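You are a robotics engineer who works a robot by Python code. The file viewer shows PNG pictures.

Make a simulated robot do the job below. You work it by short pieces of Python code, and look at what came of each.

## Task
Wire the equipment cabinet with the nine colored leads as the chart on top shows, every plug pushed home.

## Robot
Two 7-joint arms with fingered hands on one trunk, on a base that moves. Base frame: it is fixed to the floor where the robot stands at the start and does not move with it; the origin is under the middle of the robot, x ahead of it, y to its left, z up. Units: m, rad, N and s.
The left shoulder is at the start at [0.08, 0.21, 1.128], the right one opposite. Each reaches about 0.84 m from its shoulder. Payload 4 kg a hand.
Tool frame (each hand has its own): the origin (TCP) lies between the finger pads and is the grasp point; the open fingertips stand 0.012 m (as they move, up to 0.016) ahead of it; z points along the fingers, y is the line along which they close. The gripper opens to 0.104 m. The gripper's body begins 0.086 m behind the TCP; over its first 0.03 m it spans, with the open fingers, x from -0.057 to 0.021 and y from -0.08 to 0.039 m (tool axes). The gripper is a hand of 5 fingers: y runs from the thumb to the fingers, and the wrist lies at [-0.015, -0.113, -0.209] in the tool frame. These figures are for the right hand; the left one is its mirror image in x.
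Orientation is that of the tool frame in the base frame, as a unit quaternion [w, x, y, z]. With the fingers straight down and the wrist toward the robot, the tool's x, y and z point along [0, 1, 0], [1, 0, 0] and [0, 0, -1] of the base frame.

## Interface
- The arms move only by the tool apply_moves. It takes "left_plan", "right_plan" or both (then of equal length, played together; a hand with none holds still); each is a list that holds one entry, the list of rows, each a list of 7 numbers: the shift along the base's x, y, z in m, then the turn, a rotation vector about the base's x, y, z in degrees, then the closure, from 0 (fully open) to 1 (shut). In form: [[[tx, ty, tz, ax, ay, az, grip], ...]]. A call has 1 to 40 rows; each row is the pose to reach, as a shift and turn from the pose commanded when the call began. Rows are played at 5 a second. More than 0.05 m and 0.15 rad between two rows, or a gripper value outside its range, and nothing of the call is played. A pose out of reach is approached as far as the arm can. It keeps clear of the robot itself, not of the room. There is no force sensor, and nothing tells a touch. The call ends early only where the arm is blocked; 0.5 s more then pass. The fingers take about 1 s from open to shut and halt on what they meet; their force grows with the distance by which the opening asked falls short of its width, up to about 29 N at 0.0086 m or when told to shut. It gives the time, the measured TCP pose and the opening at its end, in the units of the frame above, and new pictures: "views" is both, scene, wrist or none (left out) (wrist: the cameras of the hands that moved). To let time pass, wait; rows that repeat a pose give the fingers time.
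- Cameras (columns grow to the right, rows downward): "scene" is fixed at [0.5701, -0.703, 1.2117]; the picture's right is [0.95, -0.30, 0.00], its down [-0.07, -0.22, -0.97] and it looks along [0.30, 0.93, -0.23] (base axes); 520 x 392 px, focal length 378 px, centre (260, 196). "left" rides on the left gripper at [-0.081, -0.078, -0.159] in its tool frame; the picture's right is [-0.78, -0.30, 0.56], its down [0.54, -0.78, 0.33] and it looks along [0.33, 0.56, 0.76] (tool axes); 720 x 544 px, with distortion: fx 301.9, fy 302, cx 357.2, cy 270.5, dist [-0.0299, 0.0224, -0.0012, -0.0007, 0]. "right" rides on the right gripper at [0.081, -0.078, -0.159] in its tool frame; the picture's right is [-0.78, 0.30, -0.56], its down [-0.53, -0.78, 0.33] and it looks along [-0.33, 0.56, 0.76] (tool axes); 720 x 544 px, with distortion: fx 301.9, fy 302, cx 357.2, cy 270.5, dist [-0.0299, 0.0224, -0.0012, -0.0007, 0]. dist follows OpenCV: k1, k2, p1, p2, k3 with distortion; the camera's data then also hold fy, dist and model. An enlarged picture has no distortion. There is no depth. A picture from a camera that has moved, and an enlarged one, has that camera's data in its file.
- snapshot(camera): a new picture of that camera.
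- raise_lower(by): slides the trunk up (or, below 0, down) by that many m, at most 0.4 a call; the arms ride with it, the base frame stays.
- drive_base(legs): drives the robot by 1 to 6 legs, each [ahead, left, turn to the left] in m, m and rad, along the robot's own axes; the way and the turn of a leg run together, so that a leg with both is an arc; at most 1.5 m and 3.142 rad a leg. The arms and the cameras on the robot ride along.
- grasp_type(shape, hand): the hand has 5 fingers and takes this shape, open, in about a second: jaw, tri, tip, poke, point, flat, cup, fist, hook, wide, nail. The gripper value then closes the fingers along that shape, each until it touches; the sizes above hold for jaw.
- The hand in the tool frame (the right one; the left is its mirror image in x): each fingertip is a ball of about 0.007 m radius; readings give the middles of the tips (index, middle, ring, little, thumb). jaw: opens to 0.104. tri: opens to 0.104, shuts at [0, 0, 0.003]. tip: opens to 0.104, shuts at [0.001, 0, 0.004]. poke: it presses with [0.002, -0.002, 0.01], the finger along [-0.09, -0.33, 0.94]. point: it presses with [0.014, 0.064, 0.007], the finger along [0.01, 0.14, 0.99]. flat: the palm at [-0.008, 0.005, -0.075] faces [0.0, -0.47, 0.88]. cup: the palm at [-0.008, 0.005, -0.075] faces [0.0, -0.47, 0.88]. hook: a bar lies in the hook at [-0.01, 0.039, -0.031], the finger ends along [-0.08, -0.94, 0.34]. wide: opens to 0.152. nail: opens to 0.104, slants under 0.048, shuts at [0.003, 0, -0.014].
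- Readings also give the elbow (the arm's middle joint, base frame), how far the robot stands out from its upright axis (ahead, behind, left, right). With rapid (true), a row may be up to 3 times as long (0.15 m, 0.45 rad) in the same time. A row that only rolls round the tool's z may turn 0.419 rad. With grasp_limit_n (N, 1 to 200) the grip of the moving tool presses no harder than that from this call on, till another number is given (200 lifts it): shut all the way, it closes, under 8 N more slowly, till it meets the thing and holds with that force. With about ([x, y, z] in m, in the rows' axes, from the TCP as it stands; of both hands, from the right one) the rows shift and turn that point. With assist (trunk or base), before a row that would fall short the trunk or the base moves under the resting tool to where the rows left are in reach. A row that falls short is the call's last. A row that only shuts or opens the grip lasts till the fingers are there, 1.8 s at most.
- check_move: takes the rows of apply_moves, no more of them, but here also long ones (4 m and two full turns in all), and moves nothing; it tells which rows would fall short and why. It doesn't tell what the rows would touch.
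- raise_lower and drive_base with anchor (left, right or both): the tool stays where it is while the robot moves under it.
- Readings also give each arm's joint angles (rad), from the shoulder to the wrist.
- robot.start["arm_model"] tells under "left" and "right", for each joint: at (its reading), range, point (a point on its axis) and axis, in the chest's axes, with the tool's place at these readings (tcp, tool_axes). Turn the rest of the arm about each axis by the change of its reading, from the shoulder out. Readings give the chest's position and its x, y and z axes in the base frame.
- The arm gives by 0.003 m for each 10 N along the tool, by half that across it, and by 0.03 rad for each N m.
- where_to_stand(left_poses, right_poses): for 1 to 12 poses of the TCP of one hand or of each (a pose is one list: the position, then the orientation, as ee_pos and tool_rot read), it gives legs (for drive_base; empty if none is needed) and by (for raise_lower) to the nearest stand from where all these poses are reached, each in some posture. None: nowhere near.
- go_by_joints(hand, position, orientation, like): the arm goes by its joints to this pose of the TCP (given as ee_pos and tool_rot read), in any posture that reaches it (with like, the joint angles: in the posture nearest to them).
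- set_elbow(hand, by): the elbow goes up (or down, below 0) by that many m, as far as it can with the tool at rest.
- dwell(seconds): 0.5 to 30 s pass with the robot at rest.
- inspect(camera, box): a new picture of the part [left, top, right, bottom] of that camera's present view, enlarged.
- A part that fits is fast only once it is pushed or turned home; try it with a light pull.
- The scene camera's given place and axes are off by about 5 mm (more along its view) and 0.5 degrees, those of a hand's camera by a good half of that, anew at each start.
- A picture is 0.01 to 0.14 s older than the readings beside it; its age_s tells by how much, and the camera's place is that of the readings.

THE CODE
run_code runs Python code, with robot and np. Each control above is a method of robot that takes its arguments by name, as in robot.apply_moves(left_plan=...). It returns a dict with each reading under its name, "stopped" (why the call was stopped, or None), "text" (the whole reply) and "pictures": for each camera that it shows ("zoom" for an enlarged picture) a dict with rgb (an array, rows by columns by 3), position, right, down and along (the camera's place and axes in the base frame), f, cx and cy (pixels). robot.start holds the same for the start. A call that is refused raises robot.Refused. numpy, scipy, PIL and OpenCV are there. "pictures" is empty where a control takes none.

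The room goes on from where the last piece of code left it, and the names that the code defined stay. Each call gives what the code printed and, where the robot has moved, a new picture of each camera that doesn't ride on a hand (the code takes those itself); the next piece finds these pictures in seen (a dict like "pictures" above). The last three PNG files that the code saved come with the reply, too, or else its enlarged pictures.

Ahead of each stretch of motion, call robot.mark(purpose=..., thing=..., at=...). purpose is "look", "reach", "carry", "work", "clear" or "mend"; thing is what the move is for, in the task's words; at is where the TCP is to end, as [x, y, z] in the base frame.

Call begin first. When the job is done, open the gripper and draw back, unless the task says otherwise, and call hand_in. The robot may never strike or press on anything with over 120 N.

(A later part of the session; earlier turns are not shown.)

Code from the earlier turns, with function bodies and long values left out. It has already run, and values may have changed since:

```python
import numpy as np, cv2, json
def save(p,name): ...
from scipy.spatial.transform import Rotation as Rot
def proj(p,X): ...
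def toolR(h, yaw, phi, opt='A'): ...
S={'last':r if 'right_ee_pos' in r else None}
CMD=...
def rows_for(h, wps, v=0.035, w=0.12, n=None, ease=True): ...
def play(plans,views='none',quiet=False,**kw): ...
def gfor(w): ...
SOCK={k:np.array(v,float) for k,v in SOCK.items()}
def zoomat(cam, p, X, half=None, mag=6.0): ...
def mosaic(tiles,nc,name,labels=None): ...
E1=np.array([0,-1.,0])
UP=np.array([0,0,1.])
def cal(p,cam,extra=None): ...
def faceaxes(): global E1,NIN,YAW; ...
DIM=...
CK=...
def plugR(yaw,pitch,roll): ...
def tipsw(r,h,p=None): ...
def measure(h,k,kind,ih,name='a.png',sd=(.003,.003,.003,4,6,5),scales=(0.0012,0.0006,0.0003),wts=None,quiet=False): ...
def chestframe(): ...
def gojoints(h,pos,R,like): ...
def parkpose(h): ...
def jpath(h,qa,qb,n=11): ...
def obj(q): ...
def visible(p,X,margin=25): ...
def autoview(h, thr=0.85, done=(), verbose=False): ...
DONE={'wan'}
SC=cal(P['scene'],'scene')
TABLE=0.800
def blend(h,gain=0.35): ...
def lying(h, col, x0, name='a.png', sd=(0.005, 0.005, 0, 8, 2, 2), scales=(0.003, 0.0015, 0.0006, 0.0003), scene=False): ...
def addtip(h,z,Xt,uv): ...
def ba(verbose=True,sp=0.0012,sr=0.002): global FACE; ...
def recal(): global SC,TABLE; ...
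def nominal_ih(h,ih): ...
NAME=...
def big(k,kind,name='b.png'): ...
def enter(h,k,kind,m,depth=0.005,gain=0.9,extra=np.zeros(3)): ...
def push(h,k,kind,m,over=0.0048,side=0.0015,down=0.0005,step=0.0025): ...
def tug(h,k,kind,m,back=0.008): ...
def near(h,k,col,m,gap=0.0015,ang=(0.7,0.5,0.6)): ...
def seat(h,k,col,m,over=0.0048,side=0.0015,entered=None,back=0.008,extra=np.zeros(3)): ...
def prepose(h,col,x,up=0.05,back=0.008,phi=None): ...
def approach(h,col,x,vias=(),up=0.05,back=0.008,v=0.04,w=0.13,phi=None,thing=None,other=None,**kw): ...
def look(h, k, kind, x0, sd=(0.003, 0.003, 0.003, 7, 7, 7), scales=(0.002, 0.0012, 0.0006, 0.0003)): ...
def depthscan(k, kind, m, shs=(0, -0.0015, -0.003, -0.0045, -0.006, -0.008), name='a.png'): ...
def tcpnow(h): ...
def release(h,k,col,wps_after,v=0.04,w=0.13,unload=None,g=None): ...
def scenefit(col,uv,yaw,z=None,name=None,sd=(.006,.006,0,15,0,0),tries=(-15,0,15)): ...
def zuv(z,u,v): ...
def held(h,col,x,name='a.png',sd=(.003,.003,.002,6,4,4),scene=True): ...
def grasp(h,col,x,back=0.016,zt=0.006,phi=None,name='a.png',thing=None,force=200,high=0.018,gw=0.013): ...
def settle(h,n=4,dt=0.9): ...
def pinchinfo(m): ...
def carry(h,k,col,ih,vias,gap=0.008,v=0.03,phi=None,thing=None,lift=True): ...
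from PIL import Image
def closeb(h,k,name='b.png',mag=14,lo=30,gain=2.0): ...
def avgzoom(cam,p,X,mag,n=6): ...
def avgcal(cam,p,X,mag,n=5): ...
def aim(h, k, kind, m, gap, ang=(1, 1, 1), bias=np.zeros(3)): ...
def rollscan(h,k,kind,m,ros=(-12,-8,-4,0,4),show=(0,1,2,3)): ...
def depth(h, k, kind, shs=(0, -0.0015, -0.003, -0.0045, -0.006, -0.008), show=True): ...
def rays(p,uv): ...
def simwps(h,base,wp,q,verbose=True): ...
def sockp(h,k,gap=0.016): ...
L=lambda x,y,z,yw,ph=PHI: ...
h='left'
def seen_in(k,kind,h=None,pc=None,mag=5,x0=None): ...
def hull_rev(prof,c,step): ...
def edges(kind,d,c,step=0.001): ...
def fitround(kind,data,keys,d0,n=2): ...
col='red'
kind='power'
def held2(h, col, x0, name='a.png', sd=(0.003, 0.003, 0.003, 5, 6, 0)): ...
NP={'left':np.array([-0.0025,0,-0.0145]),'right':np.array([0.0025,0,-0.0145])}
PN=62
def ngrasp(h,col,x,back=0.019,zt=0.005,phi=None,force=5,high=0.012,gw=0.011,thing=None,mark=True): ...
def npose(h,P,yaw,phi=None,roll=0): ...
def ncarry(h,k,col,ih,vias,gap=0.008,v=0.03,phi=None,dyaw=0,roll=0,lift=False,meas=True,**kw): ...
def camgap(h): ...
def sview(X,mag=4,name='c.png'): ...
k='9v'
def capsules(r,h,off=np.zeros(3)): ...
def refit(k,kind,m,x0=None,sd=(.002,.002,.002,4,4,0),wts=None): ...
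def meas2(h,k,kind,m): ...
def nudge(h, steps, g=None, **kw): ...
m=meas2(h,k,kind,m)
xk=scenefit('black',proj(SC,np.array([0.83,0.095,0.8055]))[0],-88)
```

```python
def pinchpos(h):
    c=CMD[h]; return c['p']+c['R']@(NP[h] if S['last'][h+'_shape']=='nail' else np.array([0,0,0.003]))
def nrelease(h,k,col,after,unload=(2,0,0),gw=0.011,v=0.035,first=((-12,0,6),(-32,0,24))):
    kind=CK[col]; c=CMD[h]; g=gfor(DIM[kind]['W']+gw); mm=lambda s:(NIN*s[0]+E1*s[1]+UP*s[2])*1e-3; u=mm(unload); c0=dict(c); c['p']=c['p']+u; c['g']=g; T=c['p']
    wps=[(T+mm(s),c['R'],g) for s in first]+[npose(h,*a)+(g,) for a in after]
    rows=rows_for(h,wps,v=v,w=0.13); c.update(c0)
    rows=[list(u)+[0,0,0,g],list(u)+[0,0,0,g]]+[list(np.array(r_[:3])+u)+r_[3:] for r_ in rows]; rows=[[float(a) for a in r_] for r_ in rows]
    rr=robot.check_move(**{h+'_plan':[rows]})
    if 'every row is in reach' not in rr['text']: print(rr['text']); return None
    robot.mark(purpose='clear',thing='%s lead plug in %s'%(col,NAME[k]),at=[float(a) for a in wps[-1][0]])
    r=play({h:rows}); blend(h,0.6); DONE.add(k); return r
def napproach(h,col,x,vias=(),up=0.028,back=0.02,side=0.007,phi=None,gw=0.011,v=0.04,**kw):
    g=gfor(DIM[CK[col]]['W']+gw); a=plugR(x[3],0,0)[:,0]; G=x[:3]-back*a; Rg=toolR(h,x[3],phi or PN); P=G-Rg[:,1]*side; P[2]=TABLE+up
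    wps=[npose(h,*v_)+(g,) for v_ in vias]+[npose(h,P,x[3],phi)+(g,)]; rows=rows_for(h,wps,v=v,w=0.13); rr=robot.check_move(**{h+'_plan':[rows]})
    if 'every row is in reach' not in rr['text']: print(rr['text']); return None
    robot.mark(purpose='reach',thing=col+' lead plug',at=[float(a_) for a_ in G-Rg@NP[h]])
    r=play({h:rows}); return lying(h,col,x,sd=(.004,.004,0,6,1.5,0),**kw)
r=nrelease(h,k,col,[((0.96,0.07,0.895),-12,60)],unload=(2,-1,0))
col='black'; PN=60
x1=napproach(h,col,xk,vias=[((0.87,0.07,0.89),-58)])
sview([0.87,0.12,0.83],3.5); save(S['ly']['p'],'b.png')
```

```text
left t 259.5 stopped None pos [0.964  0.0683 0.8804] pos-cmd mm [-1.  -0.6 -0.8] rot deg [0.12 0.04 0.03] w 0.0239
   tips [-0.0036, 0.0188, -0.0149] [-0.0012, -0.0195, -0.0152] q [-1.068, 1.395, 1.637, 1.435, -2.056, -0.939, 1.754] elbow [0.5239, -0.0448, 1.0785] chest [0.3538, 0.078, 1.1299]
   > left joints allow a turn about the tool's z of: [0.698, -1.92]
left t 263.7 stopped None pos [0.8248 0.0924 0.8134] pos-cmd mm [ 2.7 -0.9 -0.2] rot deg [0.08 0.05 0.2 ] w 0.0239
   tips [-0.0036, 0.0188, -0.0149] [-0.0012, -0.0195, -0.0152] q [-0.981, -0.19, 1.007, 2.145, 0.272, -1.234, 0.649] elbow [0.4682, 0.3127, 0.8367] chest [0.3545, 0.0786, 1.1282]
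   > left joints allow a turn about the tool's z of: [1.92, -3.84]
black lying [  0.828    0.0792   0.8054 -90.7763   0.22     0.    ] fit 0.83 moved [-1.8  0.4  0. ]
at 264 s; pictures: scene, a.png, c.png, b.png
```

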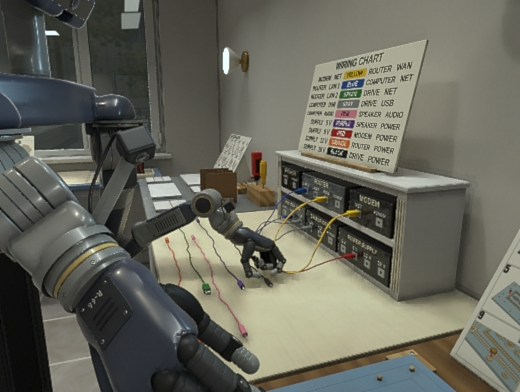

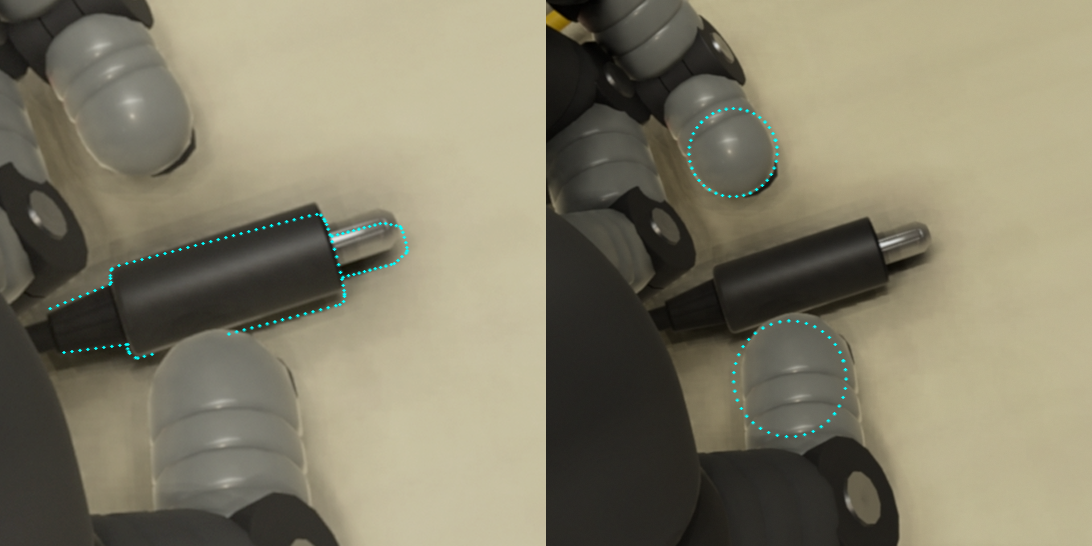

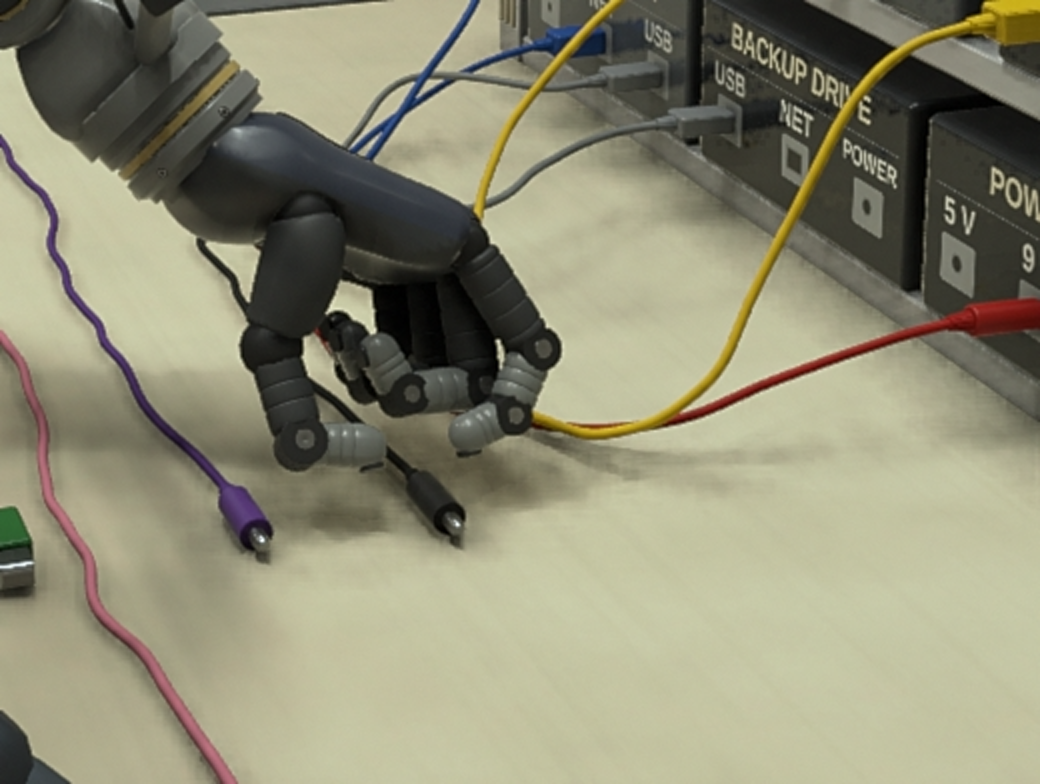

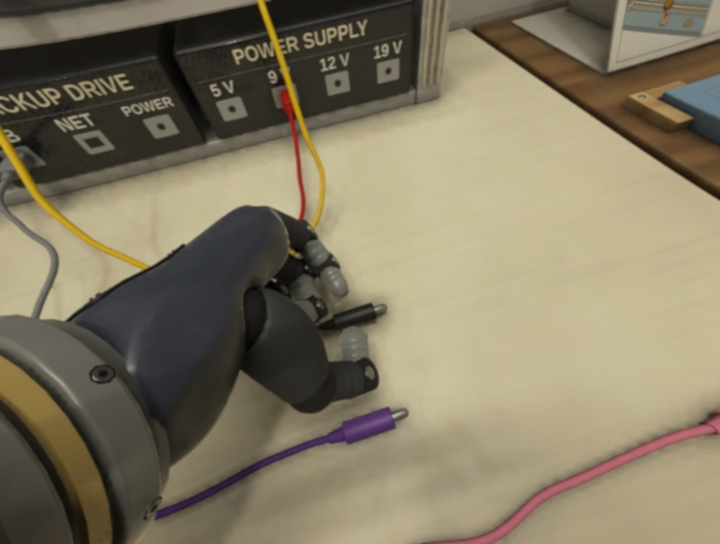

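```python
xk2=np.r_[0.8290,0.0790,0.8055,-87.5,0,0]
r=ngrasp(h,col,xk2,back=0.020,high=0.011)
IH=held2(h,col,xk2); print([t.round(4) for t in tipsw(S['last'],h)]); sview(xk2[:3]+[0,0.02,0.01],8,'b.png')
```

```text
left t 265.6 stopped None pos [0.8289 0.0919 0.7939] pos-cmd mm [ 0.6 -2.   3.3] rot deg [ 0.08 -0.19  0.24] w 0.014
   tips [-0.0029, 0.0115, -0.0142] [-0.0027, -0.0156, -0.0147] q [-0.965, -0.232, 0.97, 2.087, 0.293, -1.141, 0.653] elbow [0.4623, 0.327, 0.8399] chest [0.3535, 0.0783, 1.128]
   > left joints allow a turn about the tool's z of: [1.92, -3.84]
held [  0.8269   0.0797   0.8015 -89.8745  -5.8634   0.    ] fit 1.47 pinch in plug axes [-19.9  -1.    3.9]
[array([0.8394, 0.0996, 0.8073]), array([0.8123, 0.0988, 0.8075])]
at 266 s; pictures: scene, a.png, b.png
```

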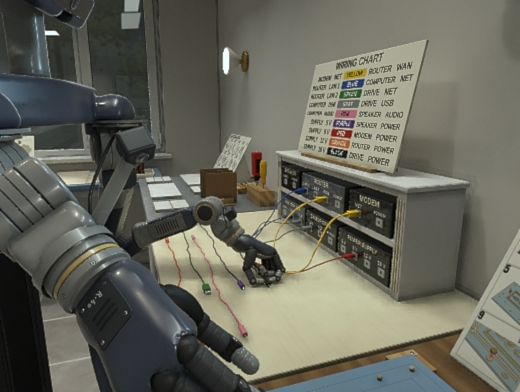

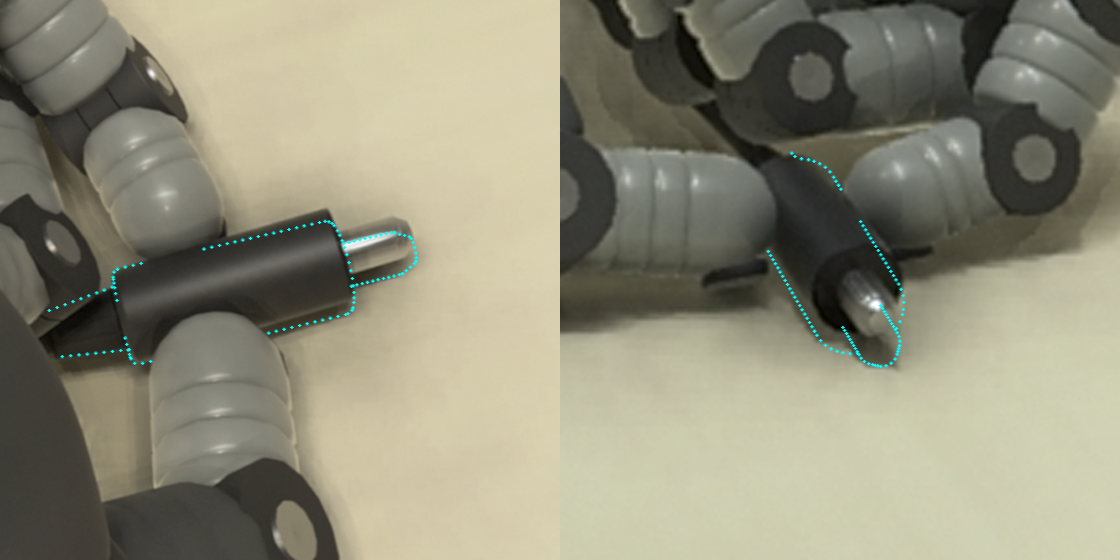

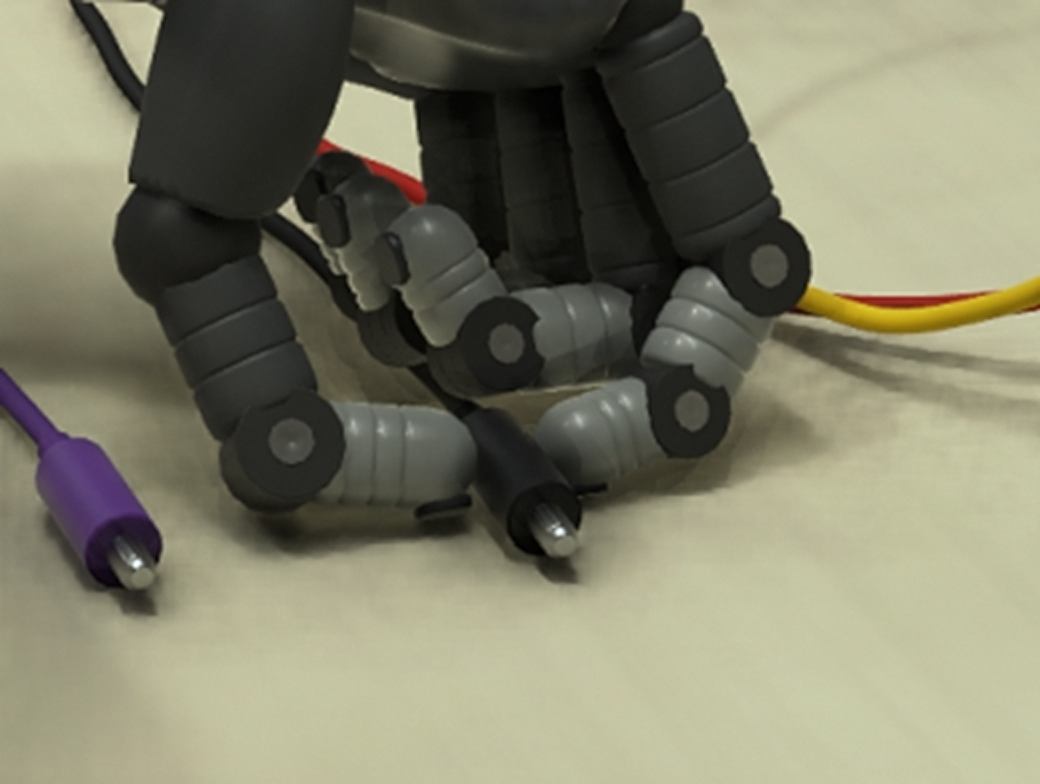

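```python
def nom_ih(h,back=0.020,phi=None,drop=0.0038):
    R=toolR(h,0,phi or PN); return NP[h]+R.T@np.array([back,0,-drop]),R.T
IH=nom_ih(h,0.0195); k='dr_power'
m=ncarry(h,k,col,IH,[((0.84,0.115,0.86),-66),((0.89,0.165,0.89),-22),((0.96,0.182,0.875),0),((1.003,0.208,0.852),2)],gap=0.008,lift=True,grasp_limit_n=20)
save(S['m']['p'],'b.png'); sview([0.97,0.2,0.9],3.5)
```

```text
left t 270.3 stopped None pos [1.0298 0.2239 0.8342] pos-cmd mm [-0.9 -1.7  0.7] rot deg [ 0.07  0.21 -0.08] w 0.005
   tips [-0.0056, 0.0081, -0.0133] [-0.004, -0.013, -0.0152] q [-0.469, 0.812, 0.846, 1.286, -1.267, -1.379, 1.737] elbow [0.6308, 0.0889, 0.912] chest [0.3556, 0.0783, 1.1283]
   > left joints allow a turn about the tool's z of: [5.411, -1.745]
reg 0.85 shift [-0.2 -0.2 -0.1] fit 1.89 tip-socket mm: in -7.8 right 3.2 up 4.2 | shoulder in -17.0 | yaw -0.2 pitch 8.1 roll 0.1 | vs expected [ 1.6 -1.3  2.6]
  pinch in plug axes [-18.4  -1.2   4.8]
  camera centre 40.5 mm from the face, y 0.141 z 1.011
at 270 s; pictures: scene, a.png, b.png, c.png
```

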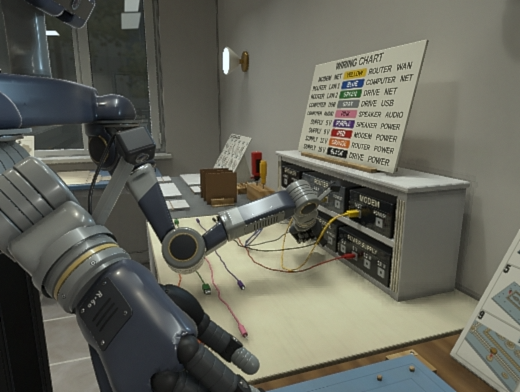

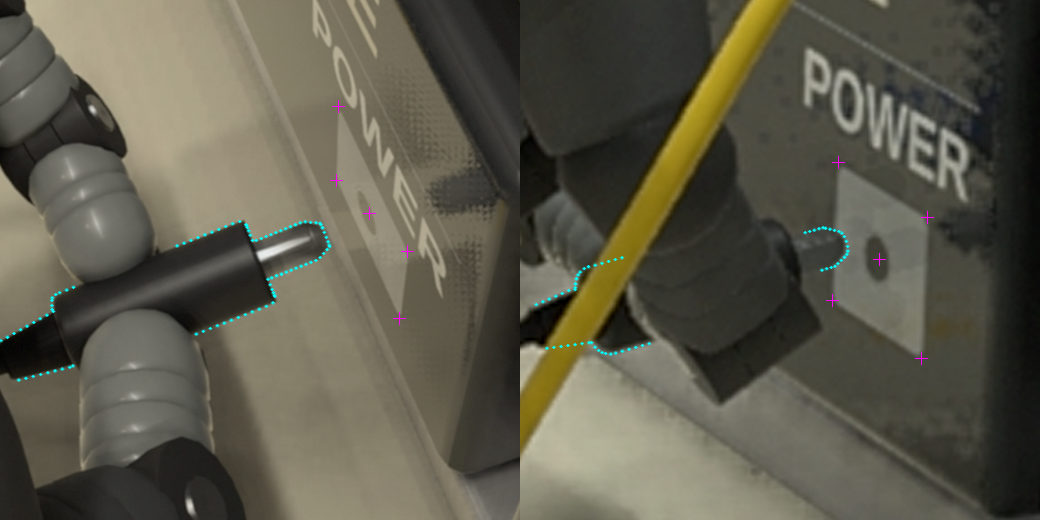

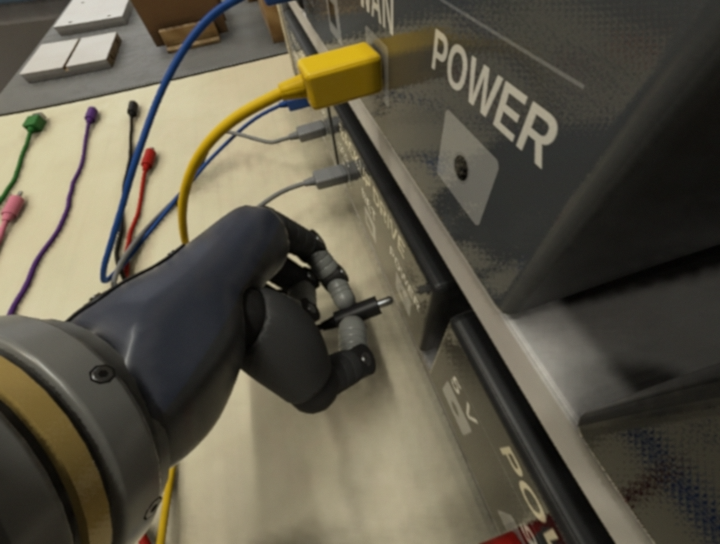

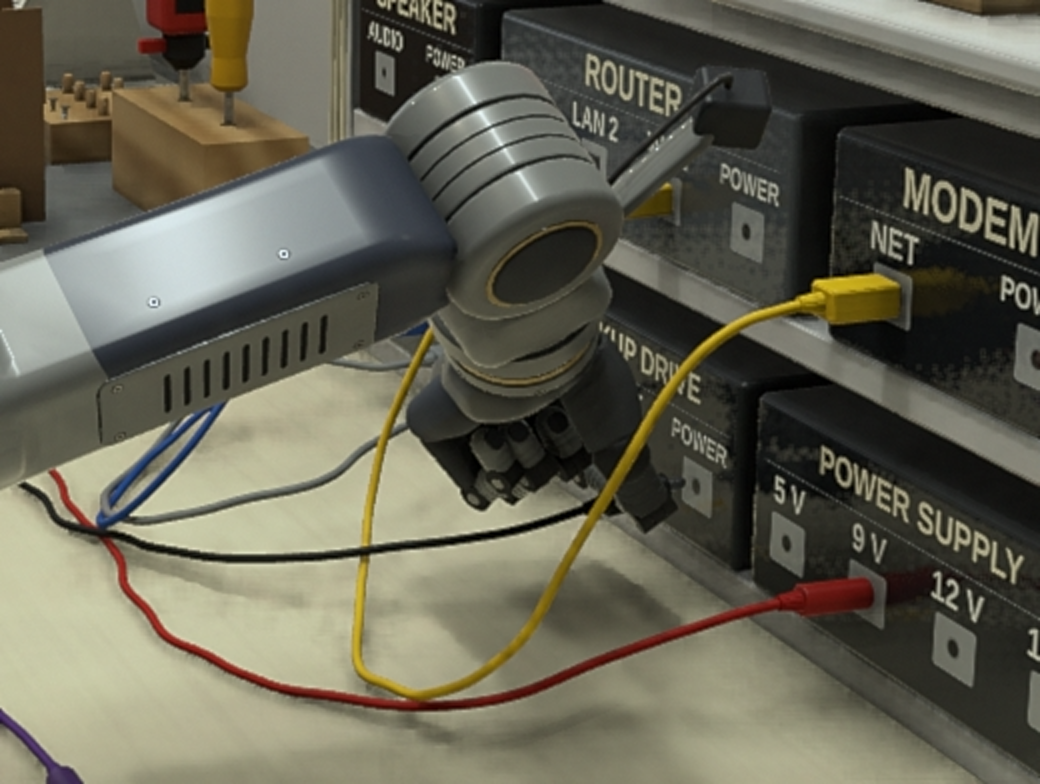

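```python
def nnear(h,k,col,m,gap=0.0015,dyaw=1.5,dpitch=0.0):
    # dyaw: yaw of the plug wanted, toward the thumb side; dpitch: turn of the nose upward
    kind=CK[col]; x=m['x']; R=plugR(*x[3:]); tip=x[:3]+R[:,0]*DIM[kind]['l']; s=1 if h=='left' else -1
    dR=Rot.from_rotvec(np.radians(UP*np.clip(YAW+s*dyaw-x[3],-8,8)*0.8+E1*dpitch)).as_matrix()
    T=np.array(S['last'][h+'_ee_pos'])+S['off']; dT=SOCK[k]-NIN*gap+dR@(T-tip)-T; rv=np.degrees(Rot.from_matrix(dR).as_rotvec())
    fw=NIN*((SOCK[k]-NIN*gap-tip)@NIN); lat=dT-fw
    robot.mark(purpose='work',thing='%s lead plug into %s'%(col,NAME[k]),at=[float(a) for a in CMD[h]['p']+dT+NIN*(gap+DIM[kind]['l'])])
    rows=[[float(v) for v in list(lat*a+fw*b)+list(rv*a)+[1.0]] for a,b in((0.5,0.33),(1,0.67),(1,1))]; print('near dT mm',(dT*1e3).round(1),'turn',rv.round(1))
    play({h:rows}); settle(h); m=measure(h,k,kind,m['ih'],sd=(.002,.002,.002,3,3,0)); pinchinfo(m); camgap(h); big(k,kind); return m
m=nnear(h,k,col,m,gap=0.002,dpitch=-2)
```

```text
near dT mm [ 5.2  2.8 -3.4] turn [-0.1  2.   1.3]
left t 271.5 stopped None pos [1.0347 0.2286 0.8302] pos-cmd mm [-0.9  0.8 -0.2] rot deg [-0.02 -0.16 -0.02] w 0.0055
   tips [-0.0032, 0.0075, -0.0145] [-0.004, -0.013, -0.0152] q [-0.433, 0.846, 0.843, 1.227, -1.288, -1.396, 1.749] elbow [0.6437, 0.0859, 0.9202] chest [0.3556, 0.0784, 1.1283]
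   > left joints allow a turn about the tool's z of: [5.061, -1.745]
reg 0.71 shift [ 0.  -0.9 -0.4] fit 1.88 tip-socket mm: in -2.7 right -2.4 up -0.4 | shoulder in -11.9 | yaw 4.0 pitch 4.6 roll 0.1 | vs expected [-0.5  0.7 -0.4]
  pinch in plug axes [-19.5  -1.3   4.6]
  camera centre 27.7 mm from the face, y 0.145 z 1.008
at 272 s; pictures: scene, a.png, b.png
```

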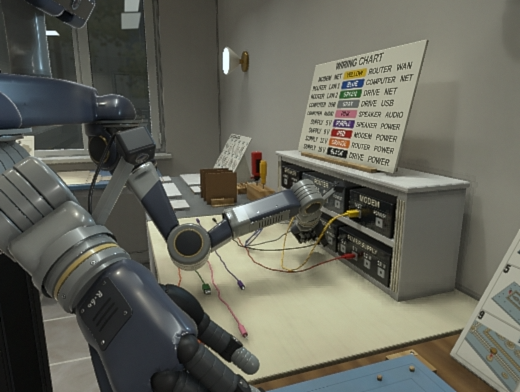

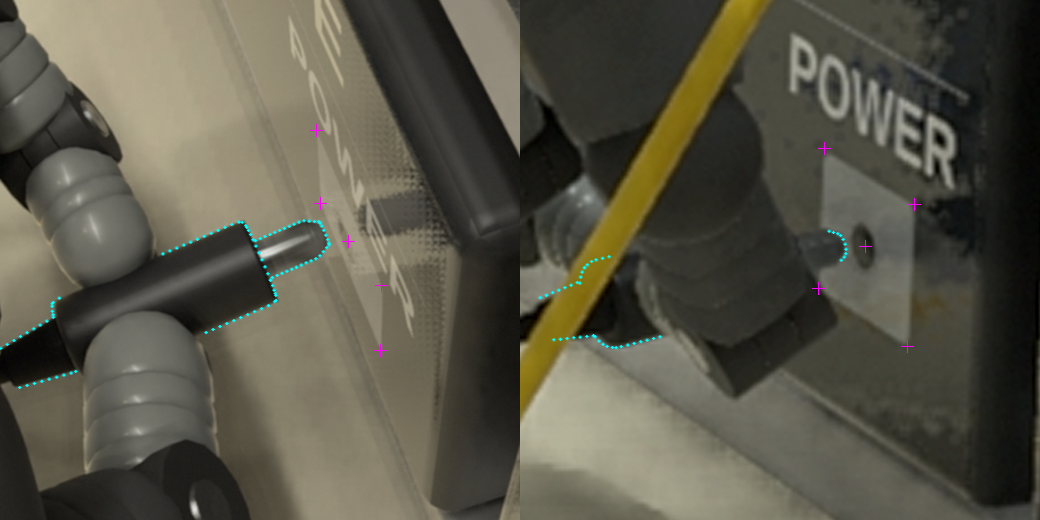

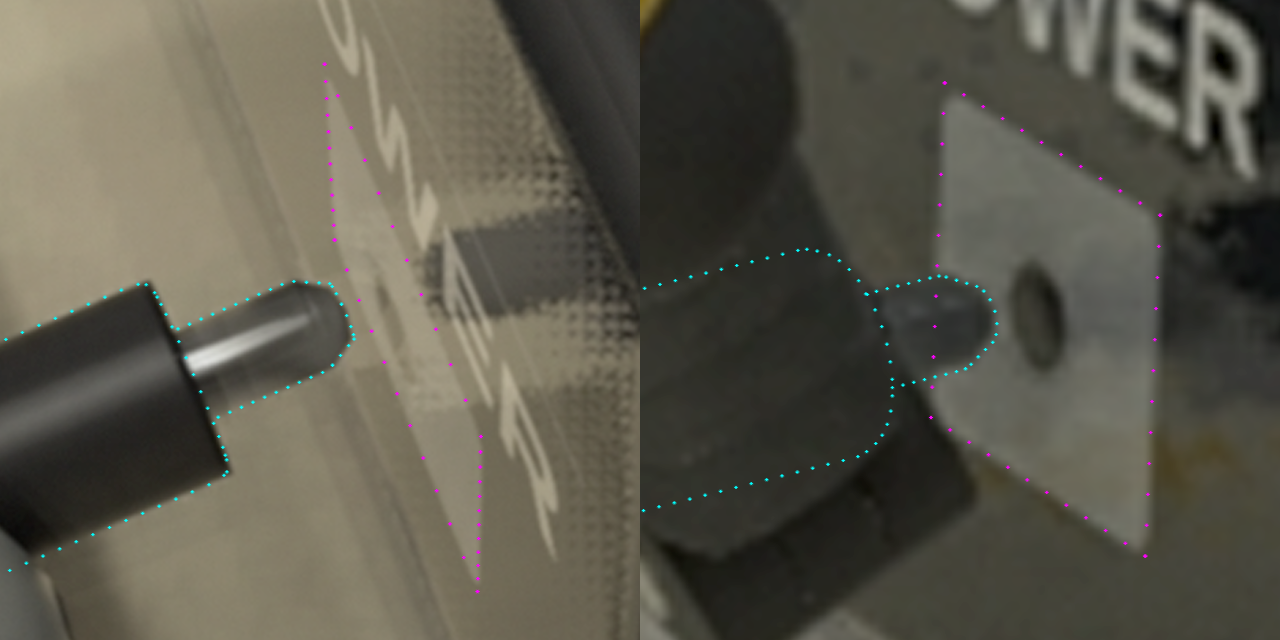

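```python
r=nudge(h,[(0.8,2.1,0.4,0),(2.2,2.2,0.4,0),(4.2,2.2,0.6,0.6),(6.7,2.6,1.2,1.6)])
m=meas2(h,k,kind,m)
```

```text
left t 272.8 stopped None pos [1.0408 0.2261 0.8315] pos-cmd mm [-2.   0.6 -0.2] rot deg [0.15 0.28 0.14] w 0.0056
   tips [-0.0037, 0.0089, -0.0145] [-0.0038, -0.0128, -0.0143] q [-0.424, 0.848, 0.834, 1.208, -1.292, -1.381, 1.777] elbow [0.6459, 0.0876, 0.9192] chest [0.3551, 0.0785, 1.1283]
   > left joints allow a turn about the tool's z of: [5.061, -1.745]
reg 0.58 shift [ 0.9 -0.6 -0.2] fit 1.92 tip-socket mm: in 1.8 right 0.4 up 0.4 | shoulder in -7.5 | yaw 2.7 pitch 3.6 roll -0.0 | vs expected [-0.3 -0.9  0.6]
  pinch in plug axes [-18.9  -0.1   2.9]
  camera centre 26.0 mm from the face, y 0.143 z 1.008
at 273 s; pictures: scene, a.png, b.png
```

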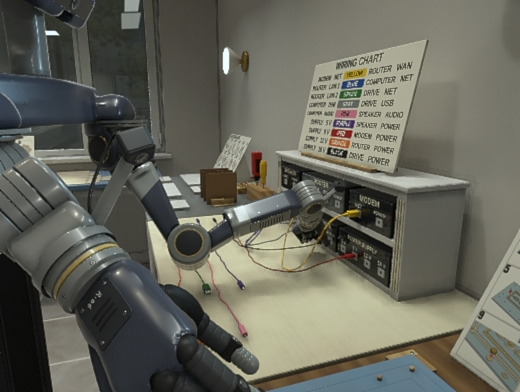

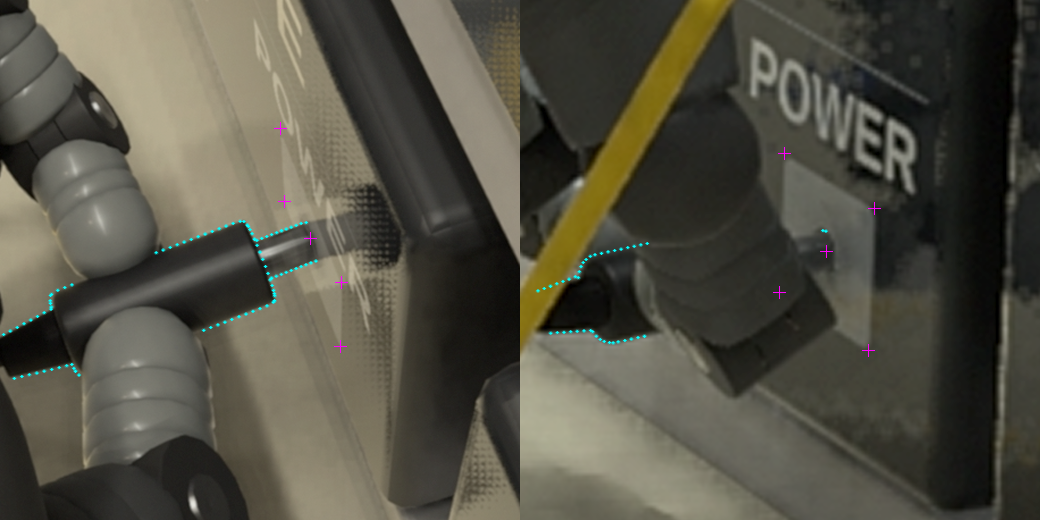

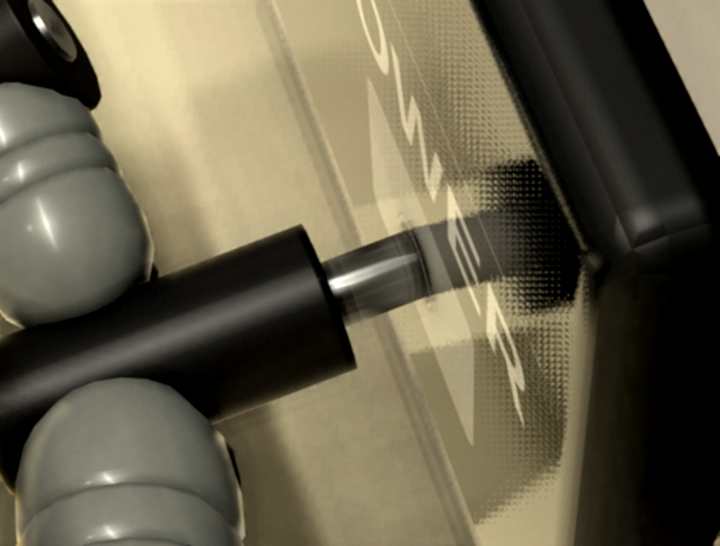

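```python
r=nudge(h,[(2.5,0.3,0.9,0.9),(5,1.0,1.6,1.8),(7.5,1.9,2.0,2.5),(10,2.8,2.3,3.0)])
m=meas2(h,k,kind,m)
```

```text
left t 273.8 stopped None pos [1.0476 0.2266 0.8345] pos-cmd mm [-6.   3.4  0.2] rot deg [0.12 0.53 0.51] w 0.005
   tips [-0.003, 0.0085, -0.0121] [-0.002, -0.0127, -0.0153] q [-0.422, 0.84, 0.824, 1.197, -1.295, -1.349, 1.826] elbow [0.6431, 0.091, 0.9187] chest [0.352, 0.0773, 1.1286]
   > left joints allow a turn about the tool's z of: [5.236, -1.745]
reg 0.56 shift [0.3 0.1 0.1] fit 1.89 tip-socket mm: in 5.4 right 0.5 up 1.3 | shoulder in -3.9 | yaw 2.3 pitch 3.9 roll 0.0 | vs expected [-2.   0.4 -2.2]
  pinch in plug axes [-17.7  -1.1   3. ]
  camera centre 27.7 mm from the face, y 0.142 z 1.010
at 274 s; pictures: scene, a.png, b.png
```

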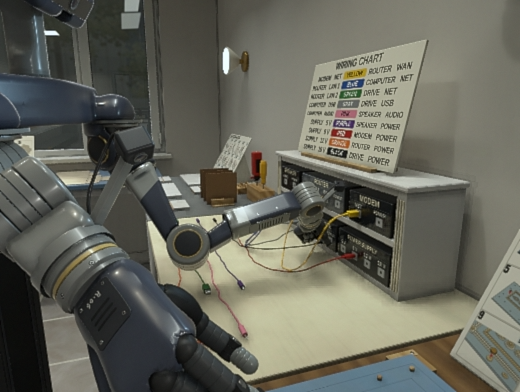

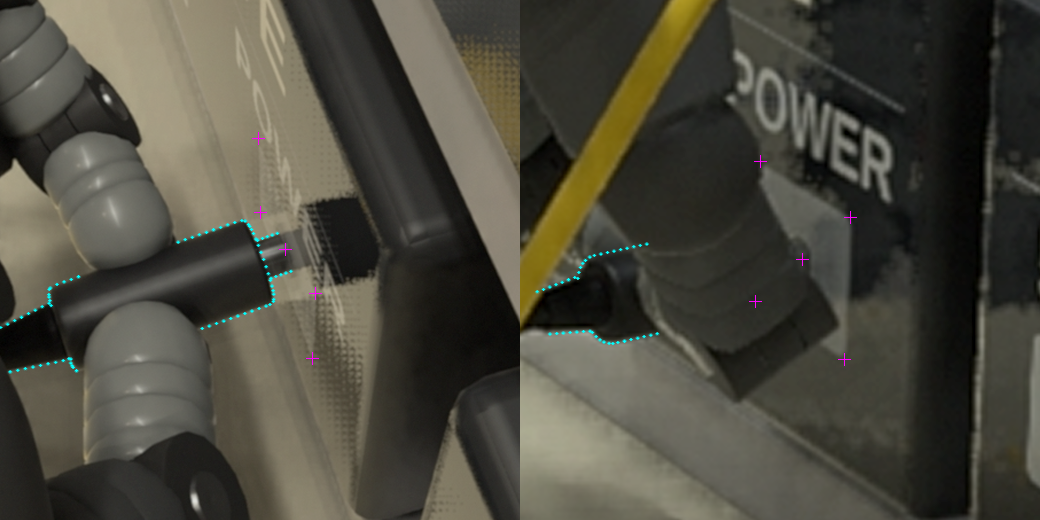

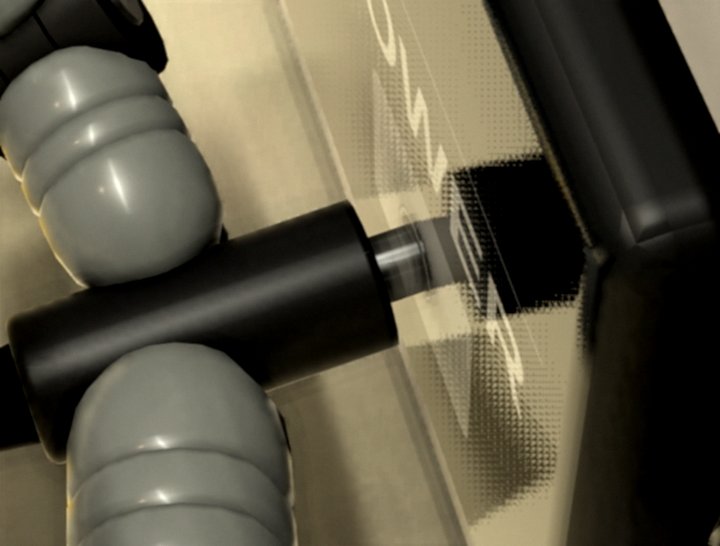

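```python
r=nudge(h,[(1,-0.4,1.0,0.2),(3,-0.2,1.4,0.5),(4.8,0.2,1.6,0.7),(6.2,0.6,1.7,0.8)])
m=meas2(h,k,kind,m)
```

```text
left t 274.9 stopped None pos [1.0541 0.2271 0.8343] pos-cmd mm [-5.9  4.2 -1.8] rot deg [0.13 0.27 0.87] w 0.0047
   tips [-0.003, 0.0085, -0.0121] [-0.0002, -0.0107, -0.0164] q [-0.408, 0.85, 0.815, 1.175, -1.304, -1.337, 1.85] elbow [0.6472, 0.0913, 0.9212] chest [0.3519, 0.0775, 1.1286]
   > left joints allow a turn about the tool's z of: [5.061, -1.745]
REGISTRATION FAILED
reg 0.38 shift [0.3 0.1 0.1] fit 1.65 tip-socket mm: in 10.1 right -0.3 up 0.9 | shoulder in 0.8 | yaw -0.1 pitch 1.3 roll -0.0 | vs expected [-1.5 -0.5 -1.3]
  pinch in plug axes [-17.3  -0.5   3.2]
  camera centre 23.6 mm from the face, y 0.144 z 1.011
at 275 s; pictures: scene, a.png, b.png
```

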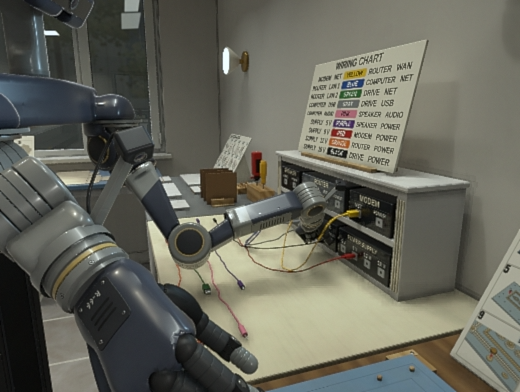

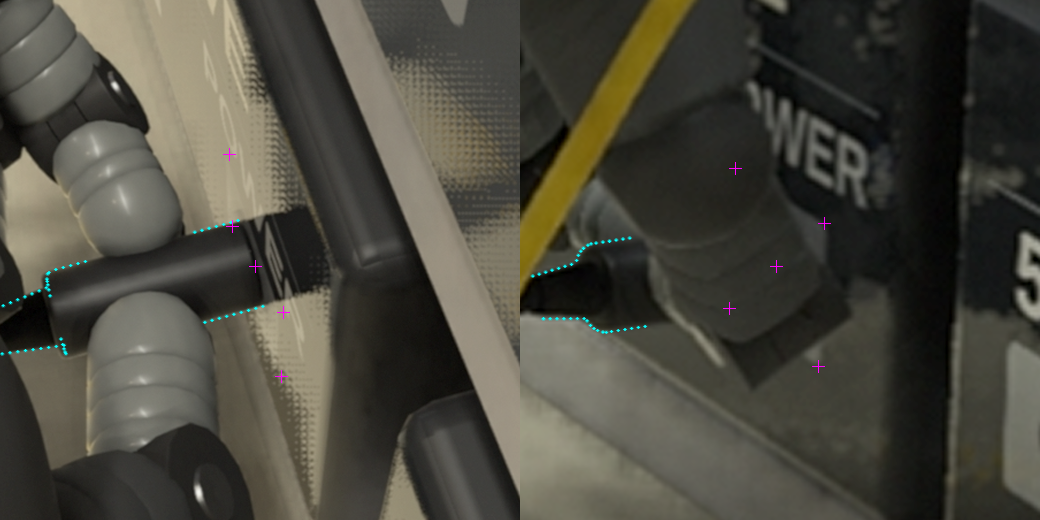

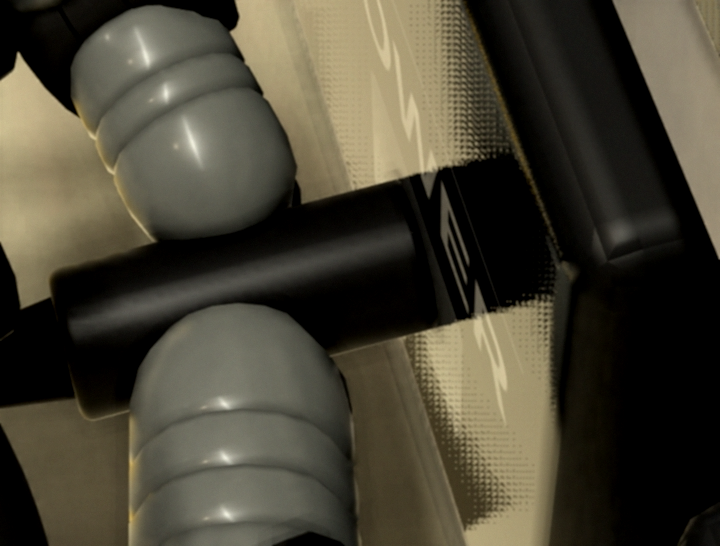

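```python
r=nudge(h,[(-3,-1.6,-0.5),(-6,-3.2,-1.1),(-8.5,-4.6,-1.5)])
m=meas2(h,k,kind,m)
xp_=scenefit('purple',proj(SC,np.array([0.762,0.105,0.8055]))[0],-88); ov1=S['ov']
xgr=scenefit('green',proj(SC,np.array([0.680,0.110,0.806]))[0],-88); ov2=S['ov']
def topview(p,x0,x1,y0,y1,res=0.0006,z=None,grid=0.05):
    xs=np.arange(x1,x0,-res); ys=np.arange(y1,y0,-res); Y,X=np.meshgrid(ys,xs); uv=proj(p,np.stack([X.ravel(),Y.ravel(),np.full(X.size,z or TABLE+0.003)],1)).astype(np.float32)
    im=cv2.remap(p['rgb'],uv[:,0].reshape(X.shape),uv[:,1].reshape(X.shape),cv2.INTER_CUBIC)
    for gx in np.arange(np.ceil(x0/grid)*grid,x1,grid): j=int((x1-gx)/res); im[j,::6]=(0,0,0); cv2.putText(im,'%.2f'%gx,(2,j-2),0,0.4,(0,0,0))
    for gy in np.arange(np.ceil(y0/grid)*grid,y1,grid): j=int((y1-gy)/res); im[::6,j]=(0,0,0); cv2.putText(im,'%.2f'%gy,(j+2,12),0,0.4,(0,0,0))
    return im
zs=cal(zoomat('scene',SC,np.array([0.76,0.12,0.80]),mag=3.5),'scene'); tv=topview(zs,0.6,0.95,-0.12,0.38)
Image.fromarray(tv).save('c.png'); mosaic([ov1,ov2],2,'a.png')
```

```text
left t 276.7 stopped None pos [1.0516 0.2277 0.8339] pos-cmd mm [ 0.3  0.6 -0.7] rot deg [ 0.05 -0.09  0.37] w 0.0047
   tips [-0.003, 0.0085, -0.0121] [-0.0045, -0.0126, -0.0154] q [-0.422, 0.829, 0.819, 1.213, -1.288, -1.333, 1.831] elbow [0.6408, 0.091, 0.9162] chest [0.3559, 0.0778, 1.1285]
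   > left joints allow a turn about the tool's z of: [5.411, -1.745]
reg 0.44 shift [-0.2 -0.5 -0.3] fit 1.73 tip-socket mm: in 10.1 right 0.4 up 1.0 | shoulder in 0.8 | yaw -0.3 pitch 1.3 roll -0.0 | vs expected [ 2.  -0.4 -0.3]
  pinch in plug axes [-17.2  -0.8   4.1]
  camera centre 27.6 mm from the face, y 0.144 z 1.011
purple [  0.7608   0.0869   0.8054 -93.7715   0.       0.    ] 0.79
green [  0.6809   0.0921   0.8059 -88.195    0.       0.    ] 0.76
at 277 s; pictures: scene, b.png, c.png, a.png
```

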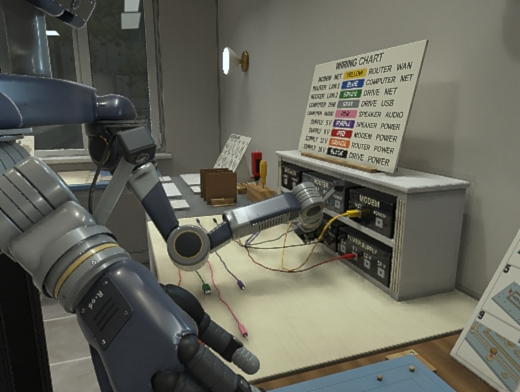

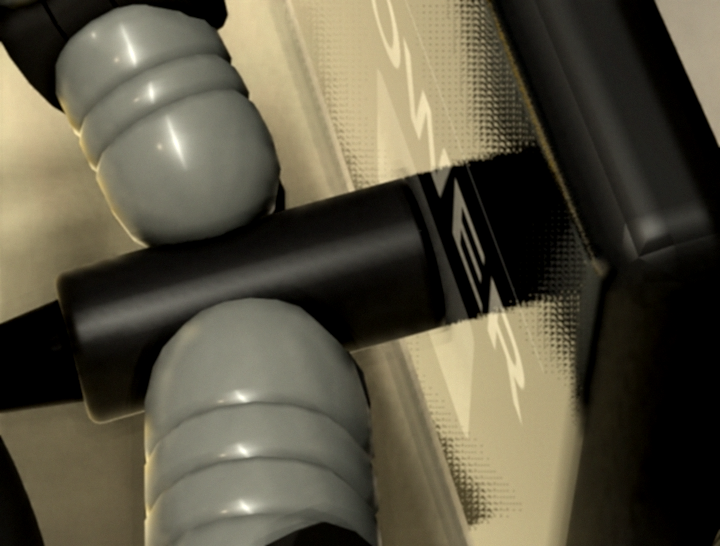

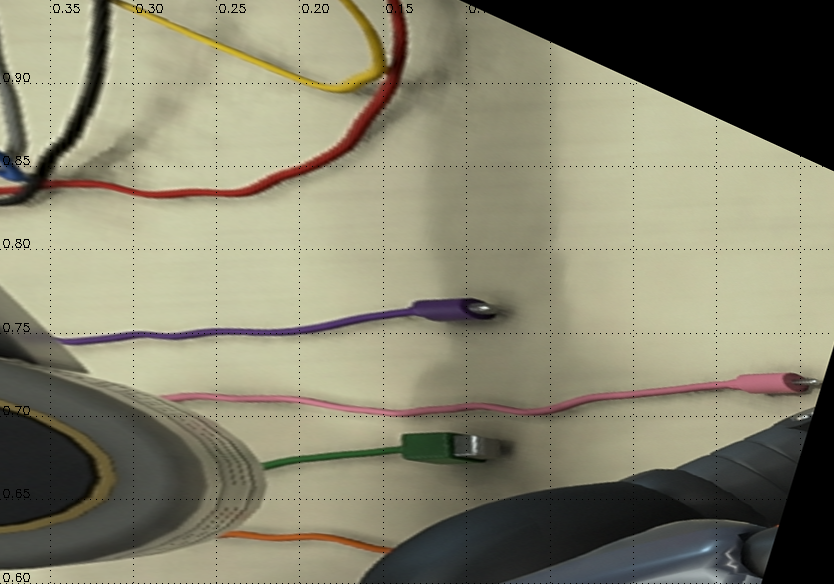

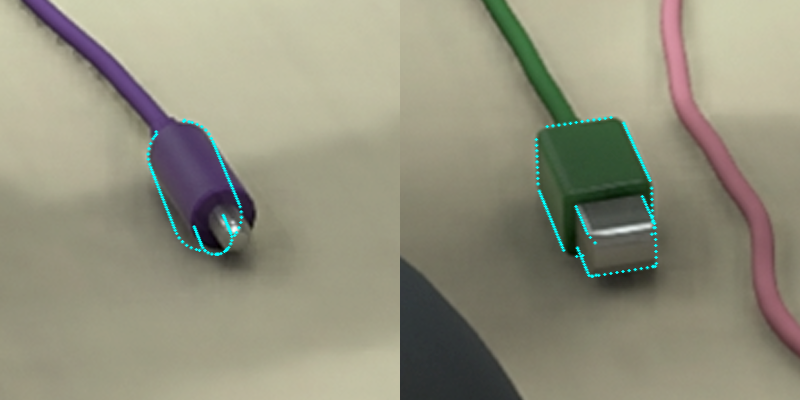

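```python
q0=np.array(S['last']['left_joint angles']); b0=S['last']['robot x, y, heading']; base=(b0[0],b0[1],np.degrees(b0[2]))
N_=lambda x,y,z,yw,ph=60,ro=0:npose('left',(x,y,z),yw,ph,ro)
wp=[(CMD[h]['p'],CMD[h]['R']),N_(0.96,0.19,0.89,-5),N_(0.84,0.13,0.91,-50),N_(0.763,0.108,0.808,-88),N_(0.83,0.13,0.87,-45),N_(0.95,0.19,0.88,0),N_(1.047,0.158,0.848,2.5,60,-8)]
q,W,E=simwps('left',base,wp,q0); print(W,E)
for base2 in [base,(0.28,0.10,-19),(0.26,0.12,-15)]:
    print(base2); wp=[N_(0.86,0.15,0.93,-40),L(0.681,0.109,0.81,-88),L(0.80,0.2,0.88,-40),sockp('left','dr_net')]
    print(simwps('left',base2,wp,q)[1:])
```

```text
[0.965 0.19  0.876] err 0.0000 margin 0.78 [-0.89  0.97  1.26  1.63 -1.47 -1.23  1.47] elbow [0.56  0.014 0.954] rel [0.22 0.01]
[0.843 0.126 0.896] err 0.0000 margin 0.30 [-1.41  0.84  1.55  2.27 -0.78 -1.24  0.53] elbow [0.437 0.035 0.927] rel [ 0.09 -0.01]
[0.763 0.103 0.794] err 0.0000 margin 0.26 [-1.27  1.12  2.31  2.26  0.08 -1.36 -0.86] elbow [ 0.469 -0.024  1.009] rel [ 0.14 -0.06]
[0.834 0.126 0.856] err 0.0000 margin 0.34 [-1.41  1.39  1.98  2.22 -0.75 -0.64  0.17] elbow [ 0.424 -0.038  1.083] rel [ 0.11 -0.09]
[0.955 0.19  0.866] err 0.0000 margin 0.79 [-0.92  1.01  1.33  1.6  -1.58 -1.22  1.6 ] elbow [0.553 0.005 0.964] rel [ 0.21 -0.  ]
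[1.052 0.156 0.834] err 0.0000 margin 0.77 [-0.58  1.08  1.17  1.11 -1.5  -1.24  1.84] elbow [0.64  0.031 0.98 ] rel [0.29 0.05]
0.24007769281870583 6.137898269096556e-16
(0.3529, 0.0804, np.float64(-19.82433971152648))
[0.681 0.109 0.81 ] err 0.0833 margin 0.00 [-1.39  1.18  2.57  2.44  0.48 -1.57 -1.01] elbow [ 0.438 -0.028  1.029] rel [ 0.12 -0.07]
[0.8  0.2  0.88] err 0.0000 margin 0.09 [-1.32  1.38  2.15  2.47 -0.22 -0.82 -0.21] elbow [ 0.453 -0.044  1.083] rel [ 0.14 -0.08]
[1.044 0.29  0.849] err 0.0000 margin 1.04 [-0.54  0.98  1.29  1.39 -1.46 -0.97  1.6 ] elbow [0.638 0.048 0.957] rel [0.28 0.07]
(np.float64(0.0), np.float64(0.08331804261367462))
(0.28, 0.1, -19)
[0.681 0.109 0.81 ] err 0.0000 margin 0.23 [-1.29  1.11  2.34  2.28  0.17 -1.45 -0.81] elbow [ 0.392 -0.002  1.008] rel [ 0.14 -0.06]
[0.8  0.2  0.88] err 0.0000 margin 0.33 [-1.22  1.21  1.86  2.23 -0.56 -0.85  0.16] elbow [ 0.407 -0.011  1.027] rel [ 0.16 -0.06]
[1.044 0.29  0.849] err 0.0000 margin 0.94 [-0.3   1.04  1.04  0.97 -1.51 -1.05  1.83] elbow [0.616 0.108 0.969] rel [0.32 0.12]
(np.float64(0.22569302617227116), np.float64(4.945491927346574e-16))
(0.26, 0.12, -15)
[0.681 0.109 0.81 ] err 0.0000 margin 0.38 [-1.39  1.11  2.19  2.18  0.06 -1.33 -0.69] elbow [0.352 0.03  1.004] rel [ 0.11 -0.06]
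[0.8  0.2  0.88] err 0.0000 margin 0.47 [-1.27  1.2   1.77  2.09 -0.73 -0.8   0.33] elbow [0.38  0.02  1.023] rel [ 0.14 -0.07]
[1.044 0.29  0.849] err 0.0000 margin 0.68 [-0.27  1.11  0.9   0.71 -1.54 -1.11  2.  ] elbow [0.608 0.155 0.984] rel [0.33 0.12]
(np.float64(0.35926185634083874), np.float64(6.419578529478018e-16))
at 277 s; pictures: none, as the robot has not moved
```

```python
r=nrelease(h,k,col,[((0.955,0.195,0.90),-6,60)],unload=(2.5,0,0))
col='purple'; xp_=np.r_[0.7635,0.088,0.8055,-88,0,0]
x1=napproach(h,col,xp_,vias=[((0.84,0.14,0.905),-50)])
sview([0.80,0.12,0.83],4); save(S['ly']['p'],'b.png') if x1 is not None else None
```

```text
left t 279.2 stopped None pos [0.9588 0.1958 0.8864] pos-cmd mm [-1.3  1.3  0.2] rot deg [ 0.18 -0.09 -0.01] w 0.0235
   tips [-0.0031, 0.0181, -0.0131] [-0.0031, -0.02, -0.0147] q [-0.695, 0.707, 0.84, 1.684, -1.19, -1.531, 1.485] elbow [0.5785, 0.0832, 0.8917] chest [0.3557, 0.0792, 1.1273]
   > left joints allow a turn about the tool's z of: [5.76, -2.269]
left t 282.4 stopped None pos [0.7572 0.1014 0.8141] pos-cmd mm [ 1.2 -1.3  0.5] rot deg [ 0.06 -0.02  0.11] w 0.0235
   tips [-0.0031, 0.0181, -0.0131] [-0.0031, -0.02, -0.0147] q [-1.0, -0.599, 0.763, 2.325, 0.211, -1.059, 1.038] elbow [0.4459, 0.4219, 0.8901] chest [0.3545, 0.078, 1.129]
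   > left joints allow a turn about the tool's z of: [0.698, -4.189]
purple lying [  0.7627   0.0876   0.8054 -90.905   -0.248    0.    ] fit 0.92 moved [-0.8 -0.4  0. ]
at 282 s; pictures: scene, a.png, c.png, b.png
```

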